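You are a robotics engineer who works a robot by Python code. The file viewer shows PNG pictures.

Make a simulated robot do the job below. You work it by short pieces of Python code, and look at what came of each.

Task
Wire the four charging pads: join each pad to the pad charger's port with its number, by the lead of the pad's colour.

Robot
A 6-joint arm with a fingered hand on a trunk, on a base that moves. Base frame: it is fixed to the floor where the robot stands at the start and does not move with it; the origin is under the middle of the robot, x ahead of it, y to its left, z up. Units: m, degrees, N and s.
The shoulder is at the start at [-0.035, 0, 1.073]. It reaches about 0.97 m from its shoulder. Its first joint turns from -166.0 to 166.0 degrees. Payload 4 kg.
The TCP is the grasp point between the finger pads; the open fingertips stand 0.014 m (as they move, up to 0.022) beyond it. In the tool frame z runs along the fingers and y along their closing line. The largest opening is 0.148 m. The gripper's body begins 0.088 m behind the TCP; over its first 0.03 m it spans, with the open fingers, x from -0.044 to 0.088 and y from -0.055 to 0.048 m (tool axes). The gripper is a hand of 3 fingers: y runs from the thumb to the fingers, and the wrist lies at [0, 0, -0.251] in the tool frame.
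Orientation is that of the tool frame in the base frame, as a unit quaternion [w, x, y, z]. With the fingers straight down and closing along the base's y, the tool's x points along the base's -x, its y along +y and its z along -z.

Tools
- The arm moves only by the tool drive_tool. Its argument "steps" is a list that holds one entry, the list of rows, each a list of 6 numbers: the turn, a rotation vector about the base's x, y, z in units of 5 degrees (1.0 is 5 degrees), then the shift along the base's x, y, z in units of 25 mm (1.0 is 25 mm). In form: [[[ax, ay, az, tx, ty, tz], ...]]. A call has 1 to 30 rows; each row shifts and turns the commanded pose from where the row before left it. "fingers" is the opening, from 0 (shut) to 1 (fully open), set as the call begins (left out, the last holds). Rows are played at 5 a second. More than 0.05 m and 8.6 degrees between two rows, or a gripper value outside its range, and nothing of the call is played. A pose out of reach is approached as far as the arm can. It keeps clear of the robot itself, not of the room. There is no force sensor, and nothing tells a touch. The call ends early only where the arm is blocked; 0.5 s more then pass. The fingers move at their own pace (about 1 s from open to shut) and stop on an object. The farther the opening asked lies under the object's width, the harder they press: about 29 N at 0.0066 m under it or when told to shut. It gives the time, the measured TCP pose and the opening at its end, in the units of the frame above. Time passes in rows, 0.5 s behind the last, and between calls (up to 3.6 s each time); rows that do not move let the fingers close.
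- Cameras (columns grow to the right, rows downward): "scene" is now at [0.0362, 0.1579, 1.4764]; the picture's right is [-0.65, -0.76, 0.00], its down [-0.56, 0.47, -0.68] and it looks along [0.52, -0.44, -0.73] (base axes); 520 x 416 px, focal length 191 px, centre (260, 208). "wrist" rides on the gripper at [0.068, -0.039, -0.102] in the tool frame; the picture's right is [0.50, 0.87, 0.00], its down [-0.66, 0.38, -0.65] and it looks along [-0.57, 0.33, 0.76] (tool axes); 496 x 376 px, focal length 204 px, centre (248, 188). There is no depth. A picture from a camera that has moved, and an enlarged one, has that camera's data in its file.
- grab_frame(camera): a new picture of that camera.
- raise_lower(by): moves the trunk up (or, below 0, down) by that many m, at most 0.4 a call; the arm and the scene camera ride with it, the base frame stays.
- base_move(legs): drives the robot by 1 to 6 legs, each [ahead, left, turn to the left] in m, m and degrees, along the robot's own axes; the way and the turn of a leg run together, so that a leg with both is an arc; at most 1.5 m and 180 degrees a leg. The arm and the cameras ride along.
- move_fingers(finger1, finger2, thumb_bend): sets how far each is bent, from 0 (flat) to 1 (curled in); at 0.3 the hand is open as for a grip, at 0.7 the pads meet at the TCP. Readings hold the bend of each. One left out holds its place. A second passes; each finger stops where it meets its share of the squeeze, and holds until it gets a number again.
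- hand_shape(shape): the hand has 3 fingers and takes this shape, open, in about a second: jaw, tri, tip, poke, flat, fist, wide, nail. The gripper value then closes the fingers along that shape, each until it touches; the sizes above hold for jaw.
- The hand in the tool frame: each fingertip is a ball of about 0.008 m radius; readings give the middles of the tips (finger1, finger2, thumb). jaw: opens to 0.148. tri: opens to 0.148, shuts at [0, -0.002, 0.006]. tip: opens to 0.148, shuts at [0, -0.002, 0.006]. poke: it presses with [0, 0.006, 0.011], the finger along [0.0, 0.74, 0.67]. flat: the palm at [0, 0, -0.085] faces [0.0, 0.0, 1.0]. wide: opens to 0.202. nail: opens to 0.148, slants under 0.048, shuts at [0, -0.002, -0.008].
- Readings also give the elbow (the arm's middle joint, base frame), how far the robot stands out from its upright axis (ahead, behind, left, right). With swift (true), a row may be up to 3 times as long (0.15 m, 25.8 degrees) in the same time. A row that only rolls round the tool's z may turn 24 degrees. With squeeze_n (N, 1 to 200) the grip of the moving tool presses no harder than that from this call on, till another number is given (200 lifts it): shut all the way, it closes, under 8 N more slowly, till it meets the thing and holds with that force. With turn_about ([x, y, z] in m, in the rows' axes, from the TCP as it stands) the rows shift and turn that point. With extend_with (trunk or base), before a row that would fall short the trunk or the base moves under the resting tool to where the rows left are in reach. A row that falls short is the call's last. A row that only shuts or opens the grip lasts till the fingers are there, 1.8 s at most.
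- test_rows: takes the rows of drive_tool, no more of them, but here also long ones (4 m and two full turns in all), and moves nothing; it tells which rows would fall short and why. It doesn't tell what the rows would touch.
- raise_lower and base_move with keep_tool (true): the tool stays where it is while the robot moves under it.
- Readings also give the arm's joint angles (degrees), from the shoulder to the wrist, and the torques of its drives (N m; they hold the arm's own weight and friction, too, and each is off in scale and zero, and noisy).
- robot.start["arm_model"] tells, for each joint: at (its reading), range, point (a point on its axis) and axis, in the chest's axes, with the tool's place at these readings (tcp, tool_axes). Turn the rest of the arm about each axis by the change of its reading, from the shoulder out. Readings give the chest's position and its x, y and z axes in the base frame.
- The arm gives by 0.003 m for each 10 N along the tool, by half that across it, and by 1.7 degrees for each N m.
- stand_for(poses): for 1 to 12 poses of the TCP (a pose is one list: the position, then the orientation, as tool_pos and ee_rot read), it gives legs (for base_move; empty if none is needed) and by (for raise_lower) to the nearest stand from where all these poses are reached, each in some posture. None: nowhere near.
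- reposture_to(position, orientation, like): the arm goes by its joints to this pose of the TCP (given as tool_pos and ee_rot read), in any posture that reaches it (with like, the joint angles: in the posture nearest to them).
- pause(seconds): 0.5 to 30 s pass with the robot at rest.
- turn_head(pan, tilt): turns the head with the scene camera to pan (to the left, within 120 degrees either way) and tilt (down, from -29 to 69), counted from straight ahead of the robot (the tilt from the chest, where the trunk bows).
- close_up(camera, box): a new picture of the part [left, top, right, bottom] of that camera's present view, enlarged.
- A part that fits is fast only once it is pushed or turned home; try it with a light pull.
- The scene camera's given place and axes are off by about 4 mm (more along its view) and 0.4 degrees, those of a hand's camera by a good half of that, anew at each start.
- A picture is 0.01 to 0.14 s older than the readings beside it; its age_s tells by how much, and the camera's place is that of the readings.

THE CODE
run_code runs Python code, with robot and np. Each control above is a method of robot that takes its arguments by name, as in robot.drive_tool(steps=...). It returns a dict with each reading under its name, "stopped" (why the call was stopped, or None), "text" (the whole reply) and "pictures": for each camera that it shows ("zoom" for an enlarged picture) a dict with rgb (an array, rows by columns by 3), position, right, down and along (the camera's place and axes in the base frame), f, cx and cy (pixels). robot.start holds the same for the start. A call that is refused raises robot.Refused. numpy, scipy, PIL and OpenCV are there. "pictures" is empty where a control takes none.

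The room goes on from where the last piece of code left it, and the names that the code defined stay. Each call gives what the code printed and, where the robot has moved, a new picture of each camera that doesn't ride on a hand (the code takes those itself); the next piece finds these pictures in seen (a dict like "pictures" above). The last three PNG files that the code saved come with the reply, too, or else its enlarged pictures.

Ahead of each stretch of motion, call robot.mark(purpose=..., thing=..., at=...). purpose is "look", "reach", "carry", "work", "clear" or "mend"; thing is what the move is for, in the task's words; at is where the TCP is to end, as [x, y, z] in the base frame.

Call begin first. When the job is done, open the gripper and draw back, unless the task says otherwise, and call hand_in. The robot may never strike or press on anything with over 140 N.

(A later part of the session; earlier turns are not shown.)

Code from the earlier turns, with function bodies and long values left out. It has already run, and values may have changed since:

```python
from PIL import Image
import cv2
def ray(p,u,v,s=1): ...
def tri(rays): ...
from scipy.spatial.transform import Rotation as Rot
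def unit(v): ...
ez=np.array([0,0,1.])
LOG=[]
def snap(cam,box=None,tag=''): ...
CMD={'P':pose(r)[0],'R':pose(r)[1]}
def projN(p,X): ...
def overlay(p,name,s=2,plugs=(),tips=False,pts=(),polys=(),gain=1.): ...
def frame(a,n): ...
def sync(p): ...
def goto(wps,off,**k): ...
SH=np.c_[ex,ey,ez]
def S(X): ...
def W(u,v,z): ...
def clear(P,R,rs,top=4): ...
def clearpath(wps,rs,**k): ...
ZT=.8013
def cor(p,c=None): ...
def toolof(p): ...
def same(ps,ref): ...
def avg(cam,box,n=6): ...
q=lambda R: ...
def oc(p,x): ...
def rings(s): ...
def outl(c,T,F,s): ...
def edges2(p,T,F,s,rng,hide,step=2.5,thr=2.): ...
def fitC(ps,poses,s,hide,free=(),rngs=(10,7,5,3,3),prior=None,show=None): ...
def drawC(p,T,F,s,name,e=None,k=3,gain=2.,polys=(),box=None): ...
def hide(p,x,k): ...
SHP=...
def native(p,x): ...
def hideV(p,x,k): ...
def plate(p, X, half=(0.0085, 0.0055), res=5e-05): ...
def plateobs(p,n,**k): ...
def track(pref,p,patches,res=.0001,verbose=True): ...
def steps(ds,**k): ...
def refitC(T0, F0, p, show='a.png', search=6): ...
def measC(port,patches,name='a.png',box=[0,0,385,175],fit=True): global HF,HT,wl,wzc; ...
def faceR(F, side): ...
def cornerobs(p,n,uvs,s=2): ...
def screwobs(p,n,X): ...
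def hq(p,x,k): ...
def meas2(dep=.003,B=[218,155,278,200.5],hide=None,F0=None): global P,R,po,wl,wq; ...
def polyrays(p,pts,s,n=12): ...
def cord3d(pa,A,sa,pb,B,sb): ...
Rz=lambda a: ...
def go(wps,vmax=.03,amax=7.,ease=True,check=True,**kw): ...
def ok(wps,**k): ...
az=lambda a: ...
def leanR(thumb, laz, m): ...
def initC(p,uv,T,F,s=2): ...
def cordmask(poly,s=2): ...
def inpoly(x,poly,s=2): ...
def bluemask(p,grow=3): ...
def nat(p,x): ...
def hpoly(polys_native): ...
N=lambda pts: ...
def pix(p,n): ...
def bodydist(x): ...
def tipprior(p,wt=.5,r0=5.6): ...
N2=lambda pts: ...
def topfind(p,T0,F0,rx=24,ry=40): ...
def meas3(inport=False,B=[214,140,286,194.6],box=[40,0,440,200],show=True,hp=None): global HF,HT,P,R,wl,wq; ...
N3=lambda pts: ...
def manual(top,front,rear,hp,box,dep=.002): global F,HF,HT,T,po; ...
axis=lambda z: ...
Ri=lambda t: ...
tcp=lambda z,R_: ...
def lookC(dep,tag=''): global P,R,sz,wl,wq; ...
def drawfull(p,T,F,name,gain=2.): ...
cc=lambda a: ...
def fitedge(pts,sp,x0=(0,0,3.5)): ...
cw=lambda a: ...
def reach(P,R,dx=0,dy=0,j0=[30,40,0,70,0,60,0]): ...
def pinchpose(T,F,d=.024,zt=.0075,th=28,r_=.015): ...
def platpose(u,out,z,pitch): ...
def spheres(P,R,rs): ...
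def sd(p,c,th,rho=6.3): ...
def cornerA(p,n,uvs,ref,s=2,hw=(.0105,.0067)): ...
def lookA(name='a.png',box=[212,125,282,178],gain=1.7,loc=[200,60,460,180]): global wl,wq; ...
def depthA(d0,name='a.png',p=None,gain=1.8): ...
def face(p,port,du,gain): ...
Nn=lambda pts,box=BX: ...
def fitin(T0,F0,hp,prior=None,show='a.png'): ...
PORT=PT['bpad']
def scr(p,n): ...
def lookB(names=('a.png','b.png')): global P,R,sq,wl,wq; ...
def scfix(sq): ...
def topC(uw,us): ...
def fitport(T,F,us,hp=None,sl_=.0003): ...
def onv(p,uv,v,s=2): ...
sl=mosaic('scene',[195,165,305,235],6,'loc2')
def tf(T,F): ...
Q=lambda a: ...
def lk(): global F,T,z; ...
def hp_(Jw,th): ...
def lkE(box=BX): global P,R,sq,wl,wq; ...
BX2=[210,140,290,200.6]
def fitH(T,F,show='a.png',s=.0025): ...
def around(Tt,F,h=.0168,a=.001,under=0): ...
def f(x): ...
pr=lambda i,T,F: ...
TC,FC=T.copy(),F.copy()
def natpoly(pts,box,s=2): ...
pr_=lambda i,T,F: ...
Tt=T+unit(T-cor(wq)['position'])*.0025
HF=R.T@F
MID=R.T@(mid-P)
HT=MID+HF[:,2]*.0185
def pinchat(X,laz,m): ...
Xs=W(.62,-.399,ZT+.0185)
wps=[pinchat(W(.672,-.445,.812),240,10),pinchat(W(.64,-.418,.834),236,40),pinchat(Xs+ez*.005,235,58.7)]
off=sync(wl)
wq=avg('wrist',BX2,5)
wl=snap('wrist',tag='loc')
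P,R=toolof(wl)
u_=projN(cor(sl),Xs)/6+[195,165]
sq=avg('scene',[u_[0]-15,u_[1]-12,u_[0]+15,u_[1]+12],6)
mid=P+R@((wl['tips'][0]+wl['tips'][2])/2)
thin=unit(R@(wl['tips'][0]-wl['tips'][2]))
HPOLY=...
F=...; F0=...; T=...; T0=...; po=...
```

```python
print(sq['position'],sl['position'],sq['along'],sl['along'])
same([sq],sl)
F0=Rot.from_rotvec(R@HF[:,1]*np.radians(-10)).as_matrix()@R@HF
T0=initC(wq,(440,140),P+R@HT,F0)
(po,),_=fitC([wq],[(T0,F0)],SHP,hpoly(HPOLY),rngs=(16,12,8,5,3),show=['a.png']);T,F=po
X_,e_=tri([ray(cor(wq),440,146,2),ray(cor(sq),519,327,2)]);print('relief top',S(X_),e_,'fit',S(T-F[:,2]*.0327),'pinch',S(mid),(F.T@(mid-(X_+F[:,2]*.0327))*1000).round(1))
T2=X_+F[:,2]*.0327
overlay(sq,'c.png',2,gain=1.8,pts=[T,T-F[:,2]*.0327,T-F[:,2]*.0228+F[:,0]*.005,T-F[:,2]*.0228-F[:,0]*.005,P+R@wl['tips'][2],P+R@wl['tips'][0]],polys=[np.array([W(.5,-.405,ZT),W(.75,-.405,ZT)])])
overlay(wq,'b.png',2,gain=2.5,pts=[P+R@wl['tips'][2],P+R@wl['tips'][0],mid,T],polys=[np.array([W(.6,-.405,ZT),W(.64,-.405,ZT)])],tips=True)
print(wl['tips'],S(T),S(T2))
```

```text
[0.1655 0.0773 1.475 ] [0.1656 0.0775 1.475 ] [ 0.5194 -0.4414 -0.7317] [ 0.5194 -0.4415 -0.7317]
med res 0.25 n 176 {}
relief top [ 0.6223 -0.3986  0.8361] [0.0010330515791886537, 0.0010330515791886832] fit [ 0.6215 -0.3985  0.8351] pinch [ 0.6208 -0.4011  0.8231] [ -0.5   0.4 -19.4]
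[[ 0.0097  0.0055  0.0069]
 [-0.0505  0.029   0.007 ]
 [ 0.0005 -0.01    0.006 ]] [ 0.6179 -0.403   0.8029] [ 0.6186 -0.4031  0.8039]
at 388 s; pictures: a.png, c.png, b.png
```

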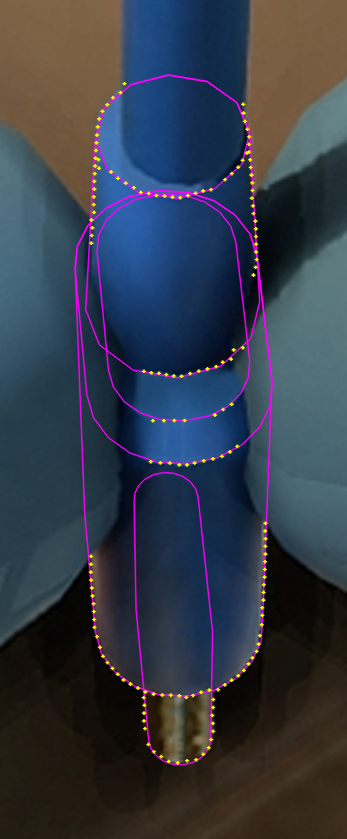

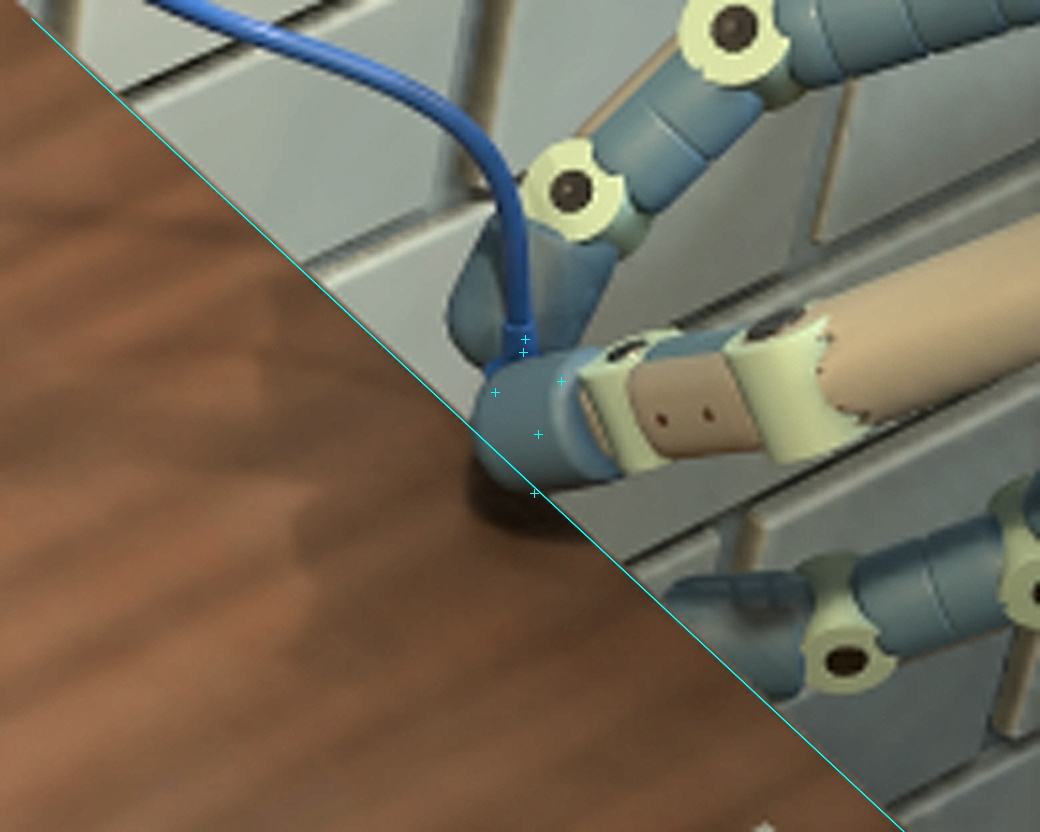

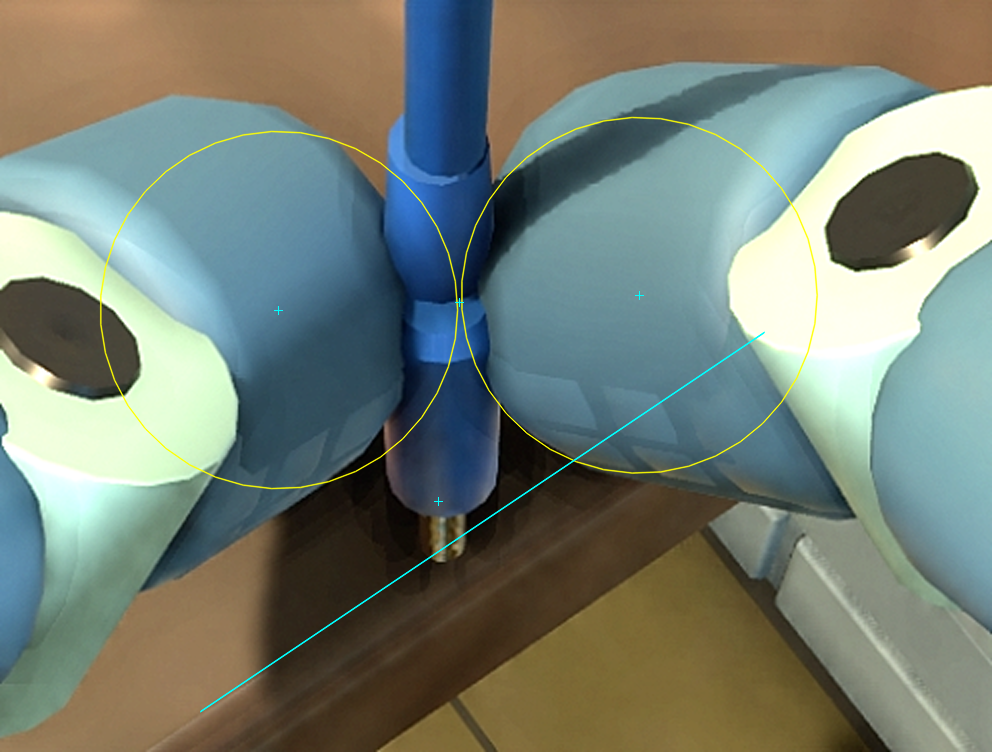

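```python
MID=R.T@(mid-P);off=sync(wl);X0=mid.copy();print(S(X0))
X1=W(.624,-.393,S(X0)[2]+.001);X2=W(.624,-.393,S(X0)[2]-.003);X3=X2+az(235)*.0035-ez*.0005
wps=[pinchat(X1,235,58.7),pinchat(X2,235,58.7)]
print(clear(*wps[1],[.011,.058,.011],2))
goto(wps,off,vmax=.004,amax=6)
goto([pinchat(X3,235,56),pinchat(X3+az(235)*.001,235,42)],off,vmax=.002,amax=4)
def lkS(box=BX2):
    global wq,wl,sq,P,R,mid
    for i in range(3): snap('wrist');LOG.pop()
    wq=avg('wrist',box,5);wl=snap('wrist',tag='loc');same([wq],wl);P,R=toolof(wl)
    mid=P+R@((wl['tips'][0]+wl['tips'][2])/2)
    u_=projN(cor(sl),mid)/6+[195,165];sq=avg('scene',[u_[0]-10,u_[1]-8,u_[0]+10,u_[1]+8],6);same([sq],sl)
    overlay(wq,'a.png',2,gain=2.5);overlay(sq,'b.png',2,gain=1.8);print('mid',S(mid))
lkS()
```

```text
[ 0.6208 -0.4011  0.8231]
[(np.float64(11.8), 'tip1', 'shelf'), (np.float64(12.2), 'tip0', 'shelf')]
rows 4 t 389.1 pos [ 0.5616 -0.4797  0.8204] err mm [ 0.1 -1.7 -0.2] deg [-0.19  0.23 -0.27] j [58.7, 65.1, 0.0, 63.6, 63.4, 83.5, -17.6] tq [4.17, -23.97, 0.15, -5.77, 0.55, 0.54, -0.02] bend [0.68, 0.43, 0.69] tips [[0.0097, 0.0055, 0.0069], [-0.0505, 0.029, 0.007], [0.0005, -0.01, 0.006]]
rows 6 t 390.6 pos [ 0.5583 -0.4826  0.823 ] err mm [-0.1 -1.3  0.4] deg [-0.22  0.3  -0.16] j [55.8, 56.7, 0.0, 69.9, 52.3, 70.9, -11.8] tq [3.53, -22.81, 0.22, -6.0, 0.45, 0.37, 0.05] bend [0.68, 0.43, 0.69] tips [[0.0097, 0.0055, 0.0069], [-0.0505, 0.029, 0.007], [0.0005, -0.01, 0.006]]
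mid [ 0.624  -0.3963  0.8215]
at 391 s; pictures: scene, a.png, b.png
```

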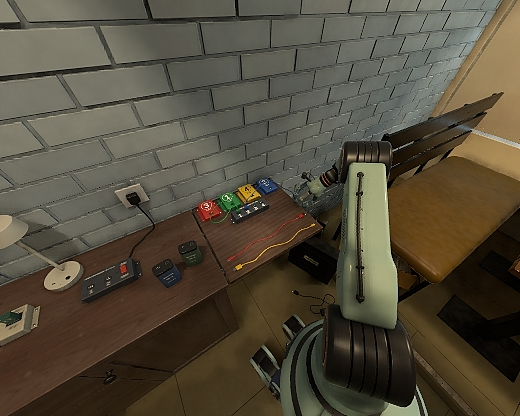

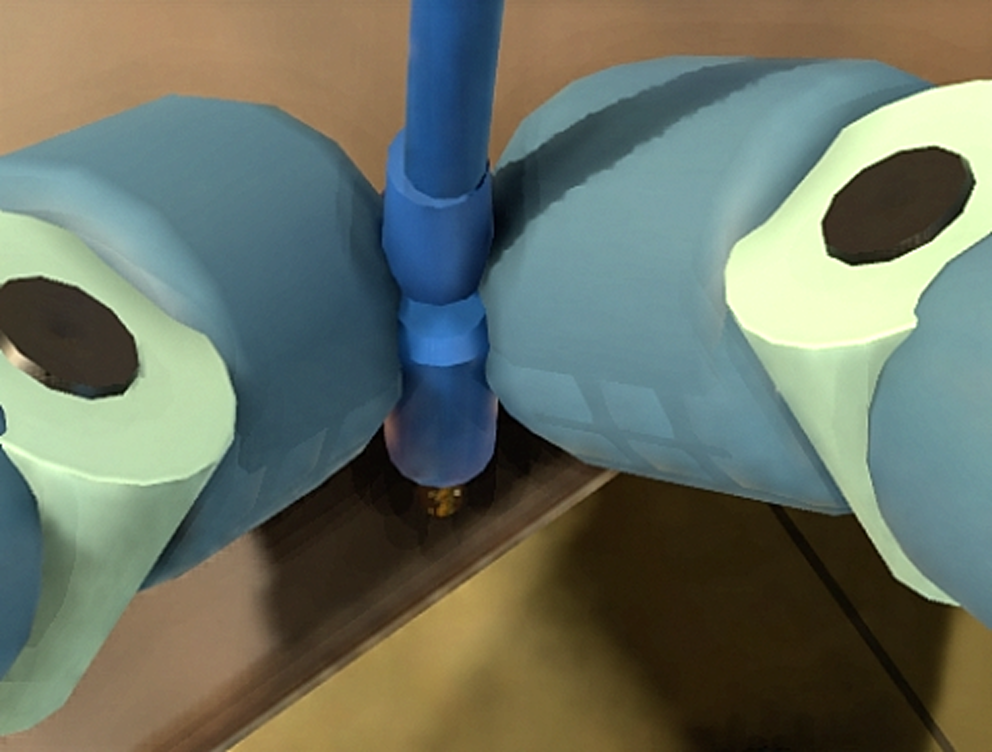

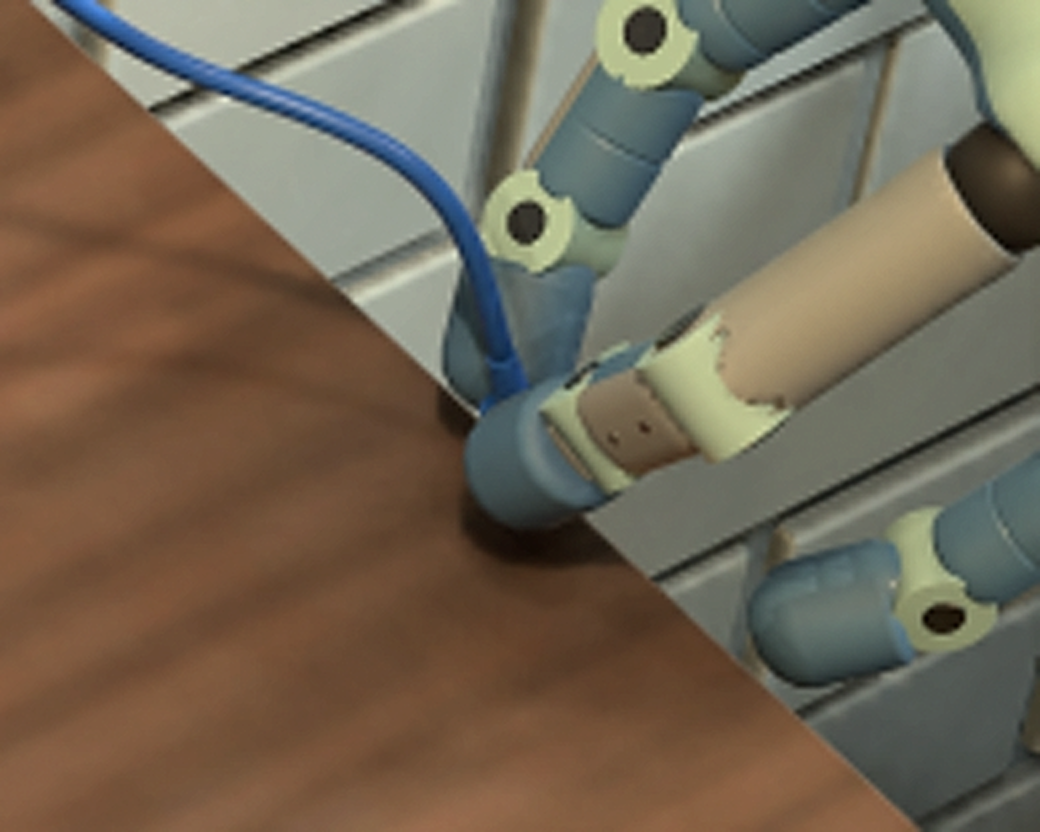

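```python
def fitS(ang,uv,hp=None):
    global T,F
    # ang: guess of the angle between plug and hand
    F0=R@Rot.from_rotvec(HF[:,1]*np.radians(58.7-ang)).as_matrix()@HF
    T0=initC(wq,uv,mid+F0[:,2]*.0195,F0)
    (po,),_=fitC([wq],[(T0,F0)],SHP,hpoly(hp or HPOLY),rngs=(14,10,7,5,3),show=['c.png']);T,F=po
    print('raw pinch in plug frame',(F.T@(mid-T)*1000).round(1),'angle in hand',np.degrees(np.arccos((R.T@F)[2,2])).round(1),'tilt (tip outward +)',np.degrees(np.arcsin(F[:,2]@az(235))).round(1),'sideways',np.degrees(np.arcsin(F[:,2]@az(325))).round(1),'tip',S(T))
fitS(61,(440,162))
X_,e_=tri([ray(cor(wq),440,162,2),ray(cor(sq),502,362,2)]);print('relief top',S(X_),e_,'fit',S(T-F[:,2]*.0327))
```

```text
med res 0.24 n 161 {}
raw pinch in plug frame [ -0.5   1.1 -19.4] angle in hand 61.0 tilt (tip outward +) 19.2 sideways -1.2 tip [ 0.6192 -0.4004  0.8031]
relief top [ 0.6259 -0.392   0.8336] [0.0001638597059458002, 0.00016385970594563846] fit [ 0.6259 -0.392   0.834 ]
at 391 s; pictures: c.png
```

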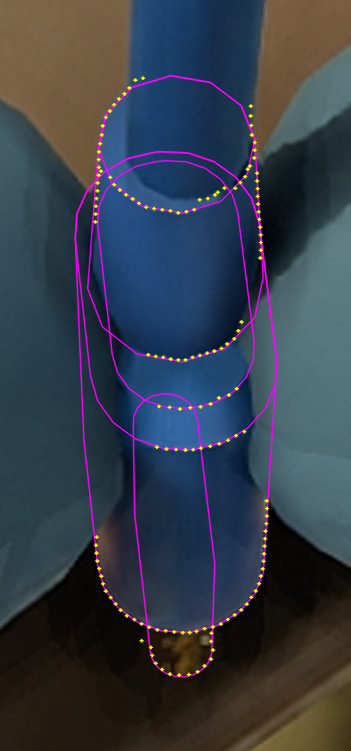

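```python
off=sync(wl);MID=R.T@(mid-P);X0=mid.copy()
goto([pinchat(X0-ez*.0018+az(235)*.001,235,42),pinchat(X0-ez*.002+az(235)*.0075,235,42)],off,vmax=.002,amax=4)
lkS()
```

```text
rows 5 t 391.9 pos [ 0.5533 -0.4881  0.8215] err mm [-0.  -1.2  0.9] deg [-0.19  0.01 -0.1 ] j [56.6, 57.4, 0.0, 69.3, 52.3, 71.6, -12.8] tq [4.09, -22.43, 0.07, -5.93, 0.41, 0.26, 0.03] bend [0.68, 0.43, 0.69] tips [[0.0097, 0.0055, 0.0069], [-0.0505, 0.029, 0.007], [0.0005, -0.01, 0.006]]
mid [ 0.6177 -0.4029  0.8182]
at 392 s; pictures: scene, a.png, b.png
```

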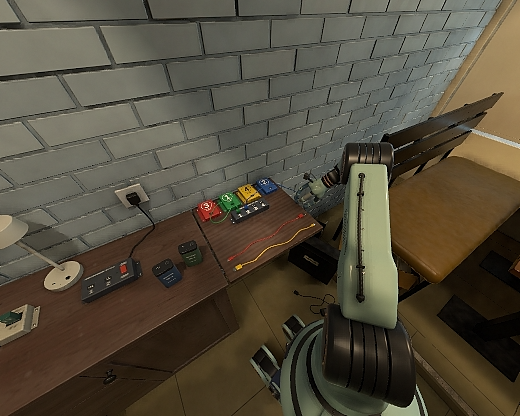

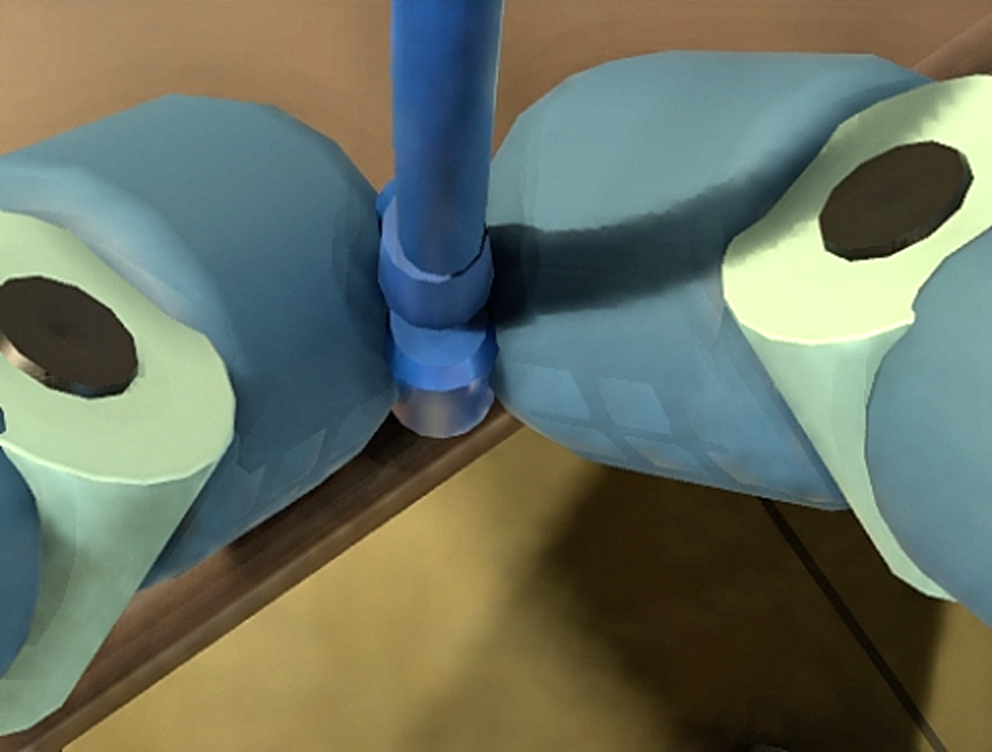

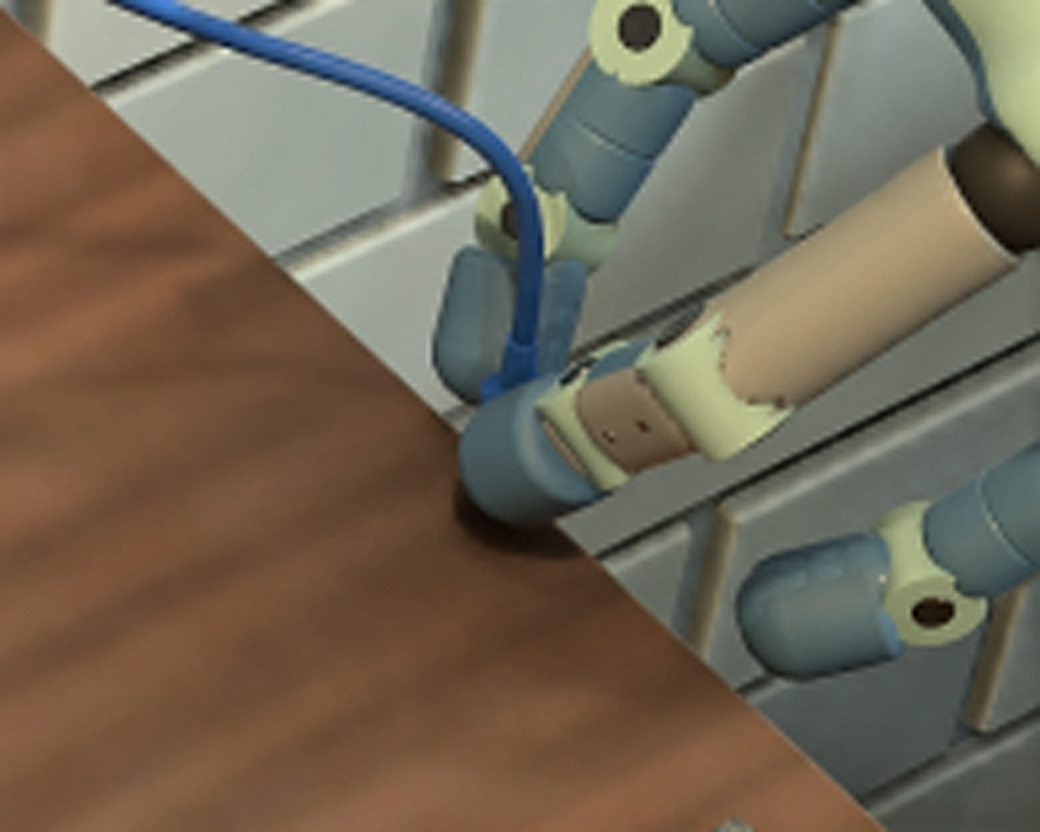

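```python
fitS(45,(438,232))
X_,e_=tri([ray(cor(wq),438,232,2),ray(cor(sq),521,343,2)]);print('relief top',S(X_),e_,'fit',S(T-F[:,2]*.0327))
```

```text
med res 0.24 n 112 {}
raw pinch in plug frame [ -0.1   1.2 -17. ] angle in hand 45.7 tilt (tip outward +) 3.5 sideways -0.2 tip [ 0.6161 -0.403   0.8012]
relief top [ 0.618  -0.4013  0.8342] [0.000705441285581407, 0.0007054412855813929] fit [ 0.6173 -0.4015  0.8339]
at 392 s; pictures: c.png
```

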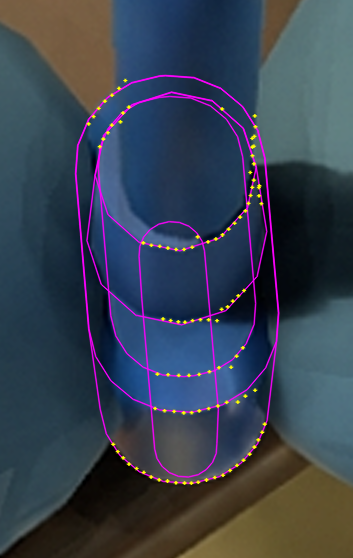

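```python
off=sync(wl);MID=R.T@(mid-P);X0=mid.copy();X1=X0+az(55)*.016
wps=[pinchat(X0+ez*.003+az(55)*.003,235,43),pinchat(X1+ez*.003,235,45),pinchat(X1-ez*.0008,235,45),pinchat(X1-ez*.0012+az(235)*.002,235,32),pinchat(X1-ez*.0014+az(235)*.004,235,20)]
print(clearpath(wps,[.011,.058,.011],vmax=.005,amax=5))
goto(wps,off,vmax=.005,amax=5)
lkS()
```

```text
[(np.float64(9.3), 'tip0', 'shelf', 8), (np.float64(9.3), 'tip0', 'shelf', 9), (np.float64(9.3), 'tip0', 'shelf', 10)]
rows 10 t 394.2 pos [ 0.5628 -0.4793  0.8207] err mm [ 0.7 -2.  -1.6] deg [-0.24 -0.33 -0.11] j [48.6, 48.8, 0.0, 75.2, 33.4, 56.4, 3.8] tq [3.44, -21.89, 0.36, -5.35, 0.12, -0.05, 0.0] bend [0.68, 0.43, 0.69] tips [[0.0097, 0.0055, 0.0069], [-0.0505, 0.029, 0.007], [0.0005, -0.01, 0.006]]
mid [ 0.6254 -0.3933  0.8181]
at 394 s; pictures: scene, a.png, b.png
```

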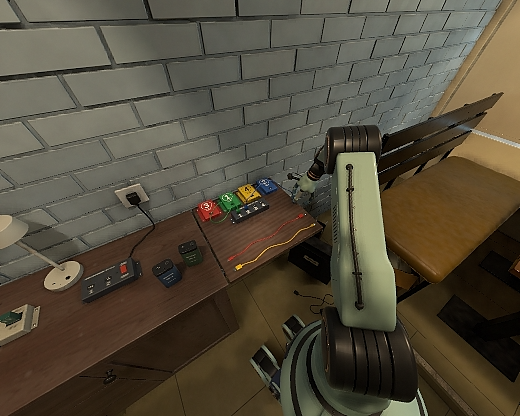

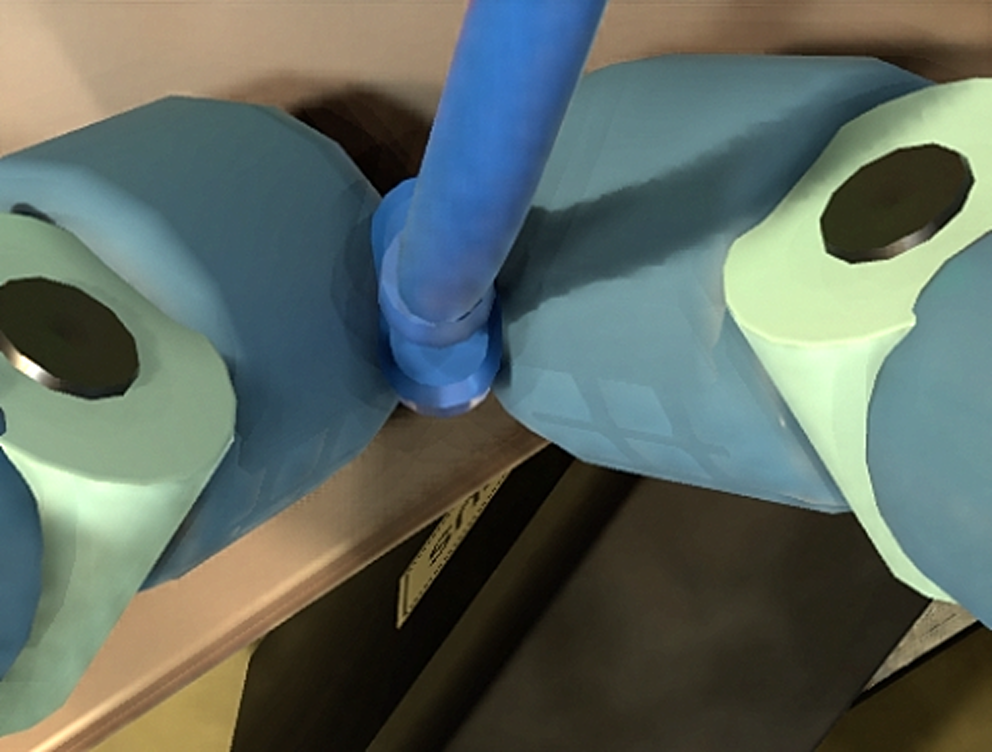

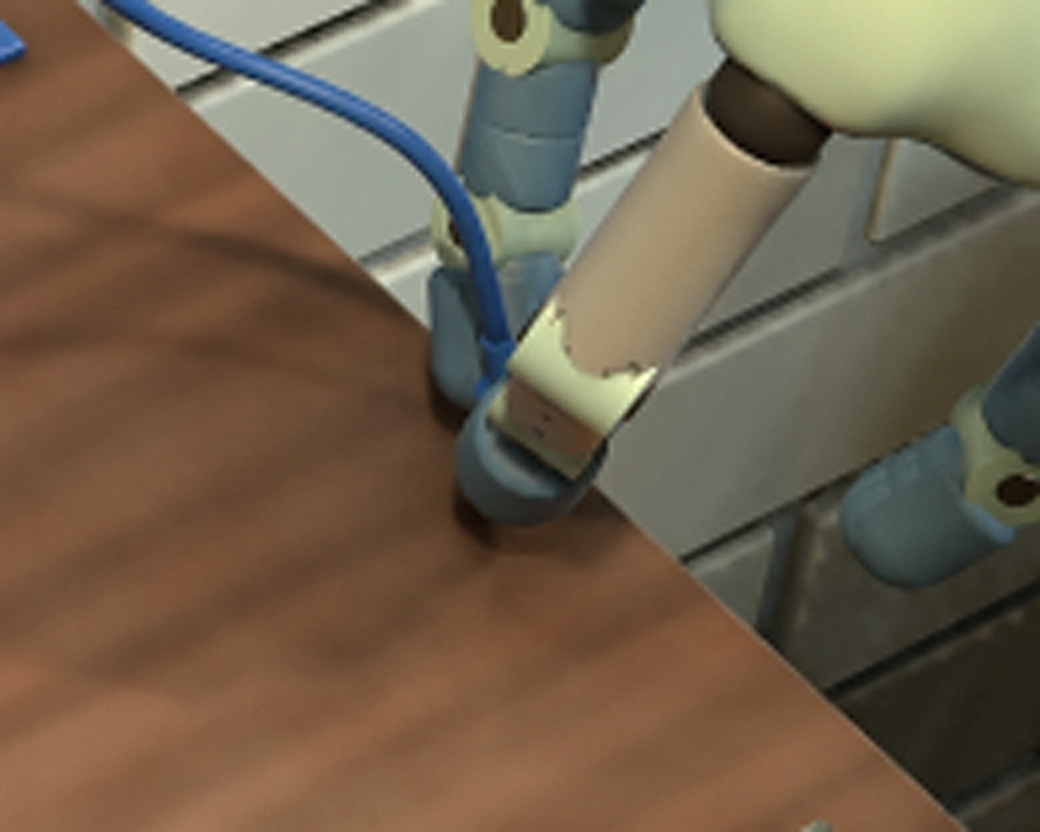

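```python
fitS(37,(438,278))
X_,e_=tri([ray(cor(wq),438,278,2),ray(cor(sq),497,345,2)]);print('relief top',S(X_),e_,'fit',S(T-F[:,2]*.0327))
```

```text
med res 0.39 n 99 {}
raw pinch in plug frame [ 0.4  0.7 -6.9] angle in hand 38.2 tilt (tip outward +) 18.0 sideways 0.1 tip [ 0.6235 -0.3948  0.8117]
relief top [ 0.6278 -0.3884  0.8336] [0.000397093456137921, 0.0003970934561377515] fit [ 0.6292 -0.3865  0.8428]
at 394 s; pictures: c.png
```

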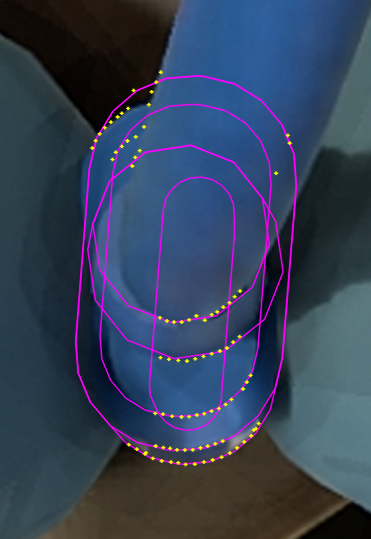

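```python
Xc=CMD['P']+CMD['R']@MID
def about(Xc,dl,m):
    # commanded pose with the pinch at Xc+dl and the hand turned by m degrees toward upright
    Rg=Rot.from_rotvec(np.cross(ez,az(235))*np.radians(-m)).as_matrix()@CMD['R'];return Xc+dl-Rg@MID,Rg
go([about(Xc,-ez*.0012+az(235)*.0012,0),about(Xc,-ez*.0027+az(235)*.0068,0),about(Xc,-ez*.0035+az(235)*.0075,10)],vmax=.002,amax=5)
lkS()
```

```text
rows 7 t 395.9 pos [ 0.5581 -0.4828  0.8211] err mm [ 0.5 -0.6  1.1] deg [-0.51 -0.2   0.07] j [45.4, 47.1, 0.0, 76.2, 21.6, 52.1, 13.9] tq [3.75, -21.76, 0.21, -5.84, 0.15, -0.15, -0.02] bend [0.68, 0.43, 0.69] tips [[0.0097, 0.0055, 0.0069], [-0.0505, 0.029, 0.007], [0.0005, -0.01, 0.006]]
mid [ 0.621  -0.3991  0.8154]
at 396 s; pictures: scene, a.png, b.png
```

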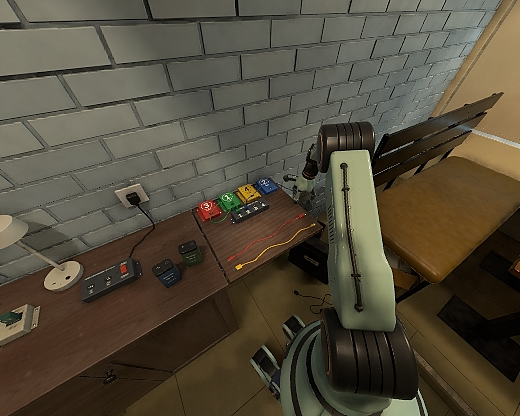

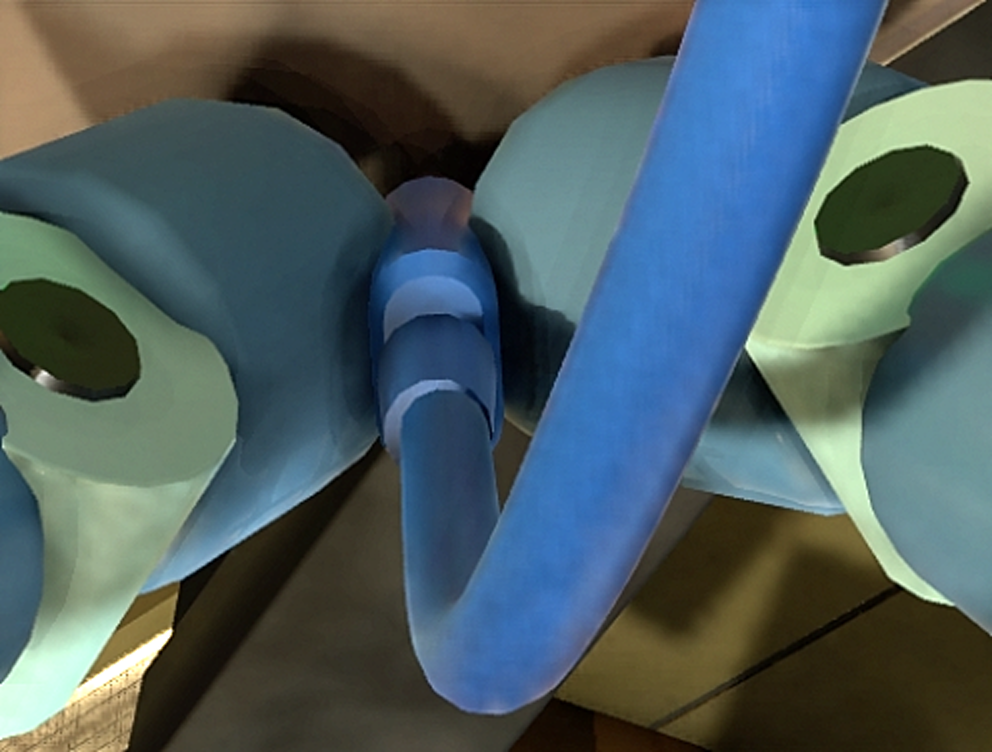

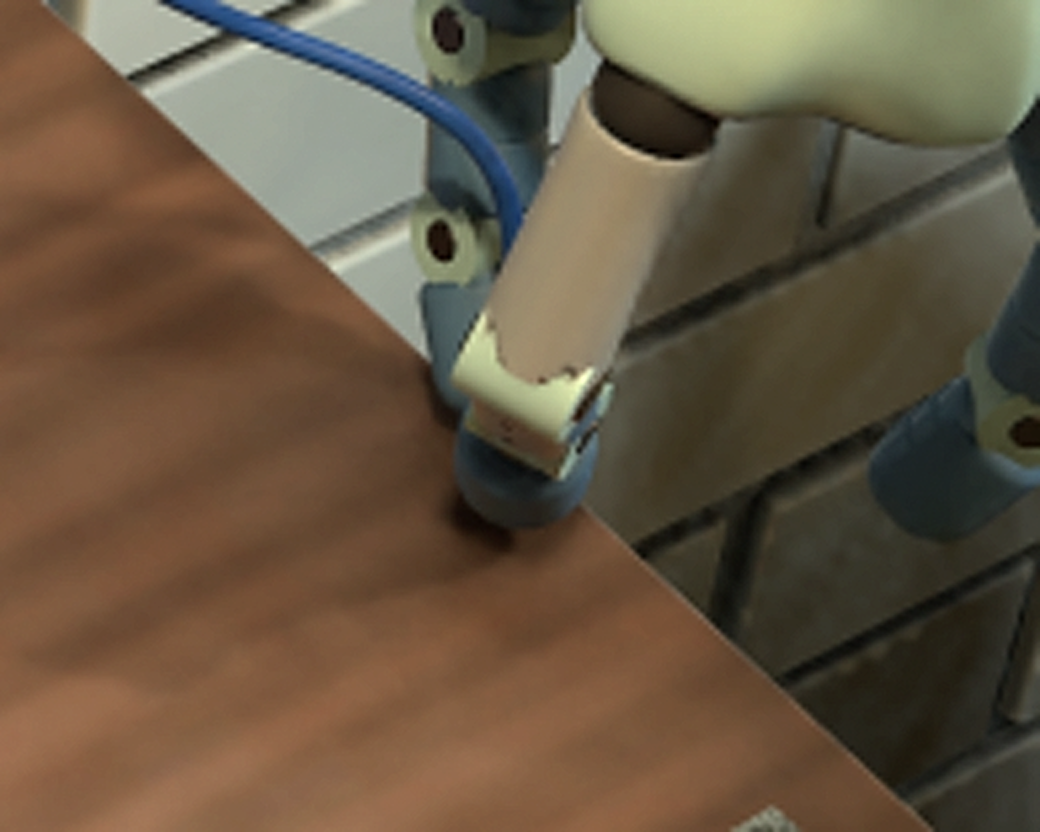

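```python
HP2=[natpoly([(0,60),(300,100),(388,205),(368,300),(378,440),(330,490),(0,700)],BX2),natpoly([(992,40),(600,60),(500,140),(474,205),(500,300),(505,420),(992,600)],BX2),natpoly([(398,430),(440,400),(490,430),(520,752),(400,752)],BX2)]
for a_ in (15,22): fitS(a_,(441,432),HP2)
```

```text
med res 0.29 n 193 {}
raw pinch in plug frame [  0.1   1.2 -13. ] angle in hand 18.7 tilt (tip outward +) 8.7 sideways -0.7 tip [ 0.6187 -0.4001  0.8026]
med res 0.29 n 194 {}
raw pinch in plug frame [  0.1   1.2 -13. ] angle in hand 18.7 tilt (tip outward +) 8.7 sideways -0.7 tip [ 0.6187 -0.4001  0.8026]
at 396 s; pictures: c.png
```

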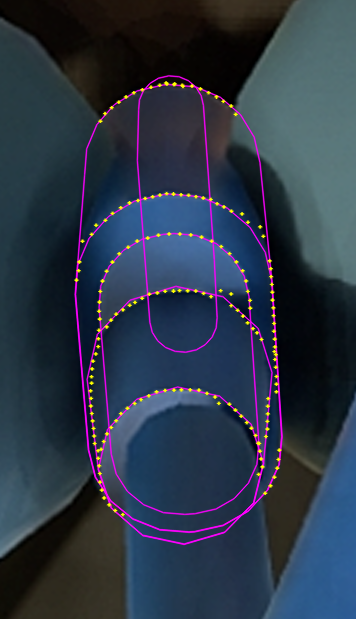

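```python
last=None
for p in LOG:
    t_=p.get('tips')
    if t_ is None: continue
    r_=np.hypot(t_[:,0],t_[:,1])*1000
    key=tuple(r_.round(1))
    if key!=last and r_.min()<17: print(p['t'],key[0],key[1],key[2],(t_[:,2]*1000).round(1),S(p['P']).round(3))
    last=key
for m in (10,15,19,25):
    Rg=leanR(150,270,m);Pg=PORT+ez*.0135-Rg@MID
    print(m,reach(Pg,Rg),clear(Pg,Rg,[.011,.058,.011],3))
```

```text
1.3 29.0 27.9 7.0 [ 8.6  7.9 -3.8] [0.337 0.08  1.13 ]
4.4 24.1 24.4 11.5 [  5.8   6.3 -14.1] [0.519 0.041 1.002]
7.3 24.1 24.4 11.8 [  5.8   6.3 -15.3] [ 0.63  -0.029  0.862]
9.9 19.1 18.8 12.1 [  6.5   5.8 -12.3] [0.623 0.009 0.825]
11.8 7.0 5.5 12.1 [  2.8   2.9 -13.9] [0.625 0.009 0.823]
13.6 19.7 20.0 12.3 [  5.9   5.6 -13.5] [0.625 0.009 0.823]
14.3 19.7 20.0 12.0 [  5.9   5.6 -12.5] [0.623 0.009 0.82 ]
15.0 19.3 19.5 12.2 [  6.6   6.6 -14.5] [0.625 0.009 0.82 ]
15.7 18.4 18.3 11.5 [  5.    4.8 -13.1] [0.624 0.01  0.819]
16.8 10.4 10.2 11.7 [  7.3   7.5 -14.7] [0.625 0.01  0.818]
18.1 8.8 8.5 11.7 [  9.3   9.6 -14.7] [0.622 0.01  0.838]
20.4 13.5 17.1 11.7 [  9.    8.2 -14.7] [0.624 0.008 0.821]
22.4 10.8 11.0 10.9 [  7.    7.2 -11. ] [0.623 0.01  0.818]
23.7 7.1 9.4 12.3 [  6.9   4.2 -12.6] [0.623 0.008 0.837]
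26.0 18.9 17.9 12.3 [  5.6   5.8 -12.6] [0.624 0.009 0.821]
28.7 14.2 14.4 12.3 [  5.    6.3 -12.6] [0.622 0.019 0.817]
30.0 14.2 13.0 12.2 [  4.5   4.1 -14.1] [0.623 0.021 0.818]
31.5 11.9 11.5 12.2 [  5.6   5.8 -14.1] [0.622 0.02  0.844]
33.7 18.1 16.9 10.7 [  5.6   6.3 -11.2] [0.621 0.02  0.823]
35.5 12.8 12.1 11.6 [  8.6   7.9 -12.5] [0.622 0.019 0.818]
37.0 11.7 15.7 10.6 [  9.3  10.7 -11.5] [0.621 0.018 0.841]
45.0 25.9 26.1 10.9 [  5.2   5.9 -11.2] [ 0.485 -0.271  0.902]
46.9 25.9 26.1 12.1 [  5.2   5.9 -13.6] [ 0.623 -0.333  0.901]
51.8 16.1 10.9 12.0 [  6.7   6.4 -14.4] [ 0.637 -0.344  0.82 ]
53.9 15.6 6.3 12.0 [  9.8   5.2 -14.4] [ 0.637 -0.418  0.827]
57.1 26.3 26.5 12.3 [  5.8   5.8 -13.8] [ 0.635 -0.459  0.808]
61.8 9.5 9.4 6.1 [5.7 7.2 4.3] [ 0.641 -0.444  0.781]
63.0 17.1 18.0 16.3 [5.6 6.  6. ] [ 0.643 -0.445  0.778]
65.7 7.4 7.3 6.7 [9.1 9.  8. ] [ 0.642 -0.445  0.776]
72.4 16.7 16.3 18.1 [5.4 5.8 6. ] [ 0.642 -0.451  0.757]
76.5 10.9 9.9 9.6 [5.7 5.4 4.7] [ 0.645 -0.451  0.742]
81.3 10.5 9.8 9.6 [6.1 6.  4.7] [ 0.6  -0.19  1.14]
91.5 10.8 9.8 9.6 [5.4 6.  4.7] [ 0.676 -0.132  0.875]
94.7 10.8 10.8 7.7 [5.4 6.3 5.6] [ 0.685 -0.127  0.862]
95.8 10.6 10.1 8.1 [4.1 4.3 4. ] [ 0.685 -0.126  0.857]
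96.7 10.8 10.3 7.2 [5.5 6.5 5.4] [ 0.685 -0.126  0.855]
98.4 9.0 9.6 7.2 [4.1 4.4 4.4] [ 0.684 -0.125  0.851]
99.2 9.0 9.6 5.1 [4.1 4.4 2.9] [ 0.685 -0.127  0.847]
100.3 14.3 14.4 11.2 [5.  5.2 4.4] [ 0.684 -0.125  0.852]
102.5 10.4 10.0 7.6 [4.5 5.1 2.6] [ 0.686 -0.125  0.848]
103.7 10.4 9.3 10.0 [4.5 5.4 3.7] [ 0.685 -0.125  0.852]
114.2 16.4 18.1 17.4 [6.2 5.5 5.7] [ 0.407 -0.099  0.822]
116.4 9.7 9.5 8.6 [5.9 5.7 6.4] [ 0.412 -0.099  0.794]
120.7 8.1 9.6 7.2 [6.5 6.7 5.1] [ 0.759 -0.131  0.864]
123.9 7.8 8.9 6.8 [6.4 6.  4.1] [ 0.758 -0.132  0.841]
124.7 7.8 8.1 6.8 [6.4 4.7 4.1] [ 0.757 -0.131  0.839]
125.3 7.2 8.1 5.0 [5.7 4.7 4.3] [ 0.758 -0.132  0.836]
126.0 8.2 8.2 5.0 [6.2 6.5 4.3] [ 0.757 -0.131  0.838]
127.1 13.3 13.9 10.5 [5.5 5.2 4.4] [ 0.757 -0.127  0.844]
129.1 6.9 7.3 2.7 [3.8 3.7 1.7] [ 0.758 -0.131  0.837]
130.0 16.9 17.2 16.4 [6.1 6.1 4.5] [ 0.758 -0.128  0.839]
136.6 9.8 8.8 10.3 [5.  5.3 5.8] [ 0.758 -0.117  0.844]
149.4 8.9 7.8 10.3 [4.8 5.  5.8] [ 0.761 -0.12   0.844]
150.4 8.4 7.8 10.3 [5.3 5.  5.8] [ 0.761 -0.122  0.842]
151.1 8.4 7.1 9.3 [5.3 5.3 6.3] [ 0.759 -0.12   0.842]
156.3 11.8 24.1 12.2 [5.1 5.9 6.9] [ 0.754 -0.072  0.848]
158.7 5.6 13.8 5.1 [8.2 7.6 8. ] [ 0.757 -0.073  0.83 ]
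160.7 7.2 13.8 3.9 [9.3 7.6 8.4] [ 0.757 -0.071  0.874]
166.2 5.1 14.4 4.9 [9.  6.5 7.9] [ 0.476 -0.111  0.861]
176.3 9.6 6.9 6.9 [5.6 5.3 5.7] [ 0.406 -0.117  0.797]
178.1 16.5 16.2 16.3 [6.  4.7 6.7] [ 0.406 -0.116  0.794]
180.7 11.5 12.2 8.3 [7.7 5.4 5.8] [ 0.41  -0.114  0.798]
184.9 9.8 8.3 7.0 [6.  4.1 6.4] [ 0.756 -0.125  0.858]
187.5 9.4 8.3 7.0 [5.2 4.1 6.4] [ 0.757 -0.129  0.844]
188.7 8.1 4.8 6.7 [4.9 3.4 5.9] [ 0.757 -0.129  0.841]
189.8 11.4 11.9 3.3 [6.  5.  3.7] [ 0.757 -0.128  0.839]
191.7 13.5 11.4 2.7 [5.5 4.7 1.7] [ 0.753 -0.129  0.837]
192.7 9.6 5.3 9.0 [6.9 6.1 5.2] [ 0.758 -0.129  0.84 ]
195.8 14.1 14.3 14.9 [5.9 6.3 6.8] [ 0.755 -0.123  0.857]
198.7 6.6 8.0 7.9 [6.2 6.3 5.4] [ 0.756 -0.115  0.855]
200.4 6.6 8.0 8.1 [6.2 6.3 6. ] [ 0.757 -0.125  0.856]
201.6 6.6 8.0 8.5 [6.2 6.3 5.2] [ 0.757 -0.126  0.854]
202.5 5.7 6.6 7.6 [4.8 6.  5.2] [ 0.759 -0.127  0.851]
215.9 12.8 12.9 10.0 [4.9 3.8 2.4] [ 0.589 -0.355  0.818]
231.7 17.9 21.1 14.2 [6.7 5.9 5.7] [ 0.582 -0.441  0.698]
232.6 12.5 21.1 12.0 [5.3 5.9 5.6] [ 0.582 -0.441  0.698]
234.1 13.9 14.5 15.3 [6.9 5.8 5.2] [ 0.583 -0.44   0.698]
237.0 10.0 10.7 9.8 [5.8 4.8 4.7] [ 0.581 -0.441  0.698]
246.5 9.8 10.7 8.6 [5.9 4.8 5.1] [ 0.634 -0.461  0.95 ]
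254.2 9.8 10.1 8.6 [5.9 4.7 5.1] [ 0.684 -0.155  0.865]
255.3 9.6 9.8 7.0 [4.4 5.8 4. ] [ 0.685 -0.154  0.863]
257.8 10.8 11.0 8.8 [5.8 6.1 4.9] [ 0.685 -0.155  0.863]
259.0 9.3 9.3 6.7 [5.  4.4 3.4] [ 0.684 -0.154  0.861]
260.1 9.0 9.3 6.7 [5.7 4.4 3.4] [ 0.685 -0.156  0.856]
261.0 9.0 9.1 6.7 [5.7 3.7 3.4] [ 0.683 -0.154  0.853]
271.3 13.6 15.4 14.8 [5.5 6.1 6.2] [ 0.685 -0.121  0.855]
274.2 11.3 8.3 8.8 [5.1 4.4 6.2] [ 0.684 -0.121  0.854]
274.9 10.1 8.3 8.8 [5.  4.4 6.2] [ 0.685 -0.121  0.852]
283.8 10.7 6.0 8.7 [4.7 4.  5.4] [ 0.672 -0.448  0.765]
285.1 7.5 2.9 4.6 [3.7 2.5 3.5] [ 0.672 -0.448  0.765]
290.4 7.5 2.5 4.6 [3.7 2.  3.5] [ 0.755 -0.348  0.845]
291.3 8.3 2.5 3.5 [3.9 2.  4. ] [ 0.755 -0.348  0.844]
292.1 8.3 2.5 3.6 [3.9 2.  2.7] [ 0.754 -0.348  0.841]
293.2 6.7 6.8 4.4 [5.3 5.  5.4] [ 0.755 -0.347  0.837]
294.3 7.2 5.3 5.3 [6.  6.  6.3] [ 0.753 -0.353  0.84 ]
295.8 7.1 5.3 5.3 [7.3 6.  6.3] [ 0.76  -0.348  0.88 ]
302.1 15.5 15.2 14.9 [6.2 5.7 6.4] [ 0.704 -0.428  0.812]
304.3 6.2 6.1 5.9 [5.4 6.  5.9] [ 0.703 -0.427  0.811]
305.8 13.8 14.1 13.8 [6.3 6.  5.6] [ 0.703 -0.427  0.811]
306.8 15.4 14.5 14.8 [6.3 5.7 6.1] [ 0.701 -0.432  0.8  ]
308.1 10.1 10.0 9.8 [4.8 5.1 4.8] [ 0.701 -0.432  0.8  ]
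310.0 8.8 7.4 11.9 [4.7 3.6 6.1] [ 0.702 -0.433  0.803]
319.9 9.9 7.7 6.6 [6.8 5.6 6.1] [ 0.677 -0.443  0.781]
324.6 10.4 6.6 6.6 [6.1 4.9 6.1] [ 0.756 -0.345  0.861]
327.0 9.7 6.6 6.6 [5.9 4.9 6.1] [ 0.755 -0.345  0.845]
327.8 10.2 6.6 6.6 [6.8 4.9 6.1] [ 0.757 -0.346  0.847]
329.8 9.9 6.6 6.6 [5.4 4.9 6.1] [ 0.757 -0.346  0.846]
334.6 11.6 6.6 6.6 [5.4 4.9 6.1] [ 0.756 -0.345  0.844]
335.9 10.4 9.9 10.7 [5.9 5.6 6.6] [ 0.758 -0.343  0.848]
337.2 11.7 3.3 11.6 [6.  6.5 5.6] [ 0.759 -0.342  0.848]
338.3 9.8 8.5 10.3 [6.4 7.5 5.1] [ 0.759 -0.342  0.848]
344.3 13.3 13.9 13.6 [6.4 5.9 5.8] [ 0.676 -0.444  0.778]
347.8 16.7 18.1 17.2 [5.4 5.8 5.8] [ 0.673 -0.445  0.786]
349.5 12.4 12.0 8.2 [5.8 7.5 5.7] [ 0.67  -0.445  0.785]
351.4 14.1 12.2 2.8 [7.4 6.8 1.4] [ 0.672 -0.445  0.786]
352.8 17.0 11.1 1.4 [7.8 6.9 2.3] [ 0.672 -0.445  0.786]
368.3 10.4 8.8 8.5 [5.7 4.6 5.8] [ 0.64  -0.439  0.784]
385.3 12.4 54.7 12.5 [6.3 6.4 5.7] [ 0.679 -0.452  0.785]
388.0 11.2 58.2 10.0 [6.9 7.  6. ] [ 0.617 -0.408  0.822]
10 ([35.0, 75.0, 0.0, 12.0, 14.0, 89.0, 3.0], np.float64(0.015)) [(np.float64(7.1), 'tip0', 'bpad'), (np.float64(7.1), 'tip2', 'bpad'), (np.float64(14.6), 'cap0', 'bpad')]
15 ([36.0, 75.0, 0.0, 12.0, 19.0, 89.0, 1.0], np.float64(0.051)) [(np.float64(7.0), 'tip0', 'bpad'), (np.float64(7.0), 'tip2', 'bpad'), (np.float64(12.4), 'tip1', 'shelf')]
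19 ([37.0, 76.0, 0.0, 12.0, 23.0, 90.0, -0.0], np.float64(0.082)) [(np.float64(7.0), 'tip0', 'bpad'), (np.float64(7.0), 'tip2', 'bpad'), (np.float64(8.2), 'tip1', 'shelf')]
25 ([39.0, 77.0, 0.0, 12.0, 28.0, 90.0, -1.0], np.float64(0.128)) [(np.float64(2.0), 'tip1', 'shelf'), (np.float64(7.0), 'tip0', 'bpad'), (np.float64(7.0), 'tip2', 'bpad')]
at 396 s; pictures: none, as the robot has not moved
```

```python
def best(t):
    c=[p for p in LOG if abs(p['t']-t)<.05 and p['cam']=='wrist']
    c=[p for p in c if p['rgb'].shape[1]==496]
    if not c: return None
    c.sort(key=lambda p:-min(p['f'],1500));return c[0]
def sheet(ts,name,gain=2.2):
    ims=[]
    for t in ts:
        p=best(t)
        im=np.zeros((376,496,3),np.uint8) if p is None else np.clip(p['rgb']*gain,0,255).astype(np.uint8).copy()
        if p is not None:
            th=np.degrees(np.arctan2(*S(-p['R'][:,1])[[1,0]]))%360
            cv2.putText(im,'%.1f th%.0f z%.4f'%(t,th,p['P'][2]),(5,20),0,.6,(255,255,0),2)
        ims.append(im)
    while len(ims)%3: ims.append(ims[0]*0)
    Image.fromarray(np.vstack([np.hstack(ims[i:i+3]) for i in range(0,len(ims),3)])).save(name)
sheet([114.2,116.4,120.7,123.9,124.7,125.3,126.0,127.1,129.1],'a.png')
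sheet([176.3,180.7,184.9,187.5,188.7,192.7,195.8,198.7,202.5],'b.png')
sheet([283.8,285.1,290.4,292.1,293.2,319.9,327.0,329.8,334.6],'c.png')
```

```text
at 396 s; pictures: a.png, b.png, c.png
```

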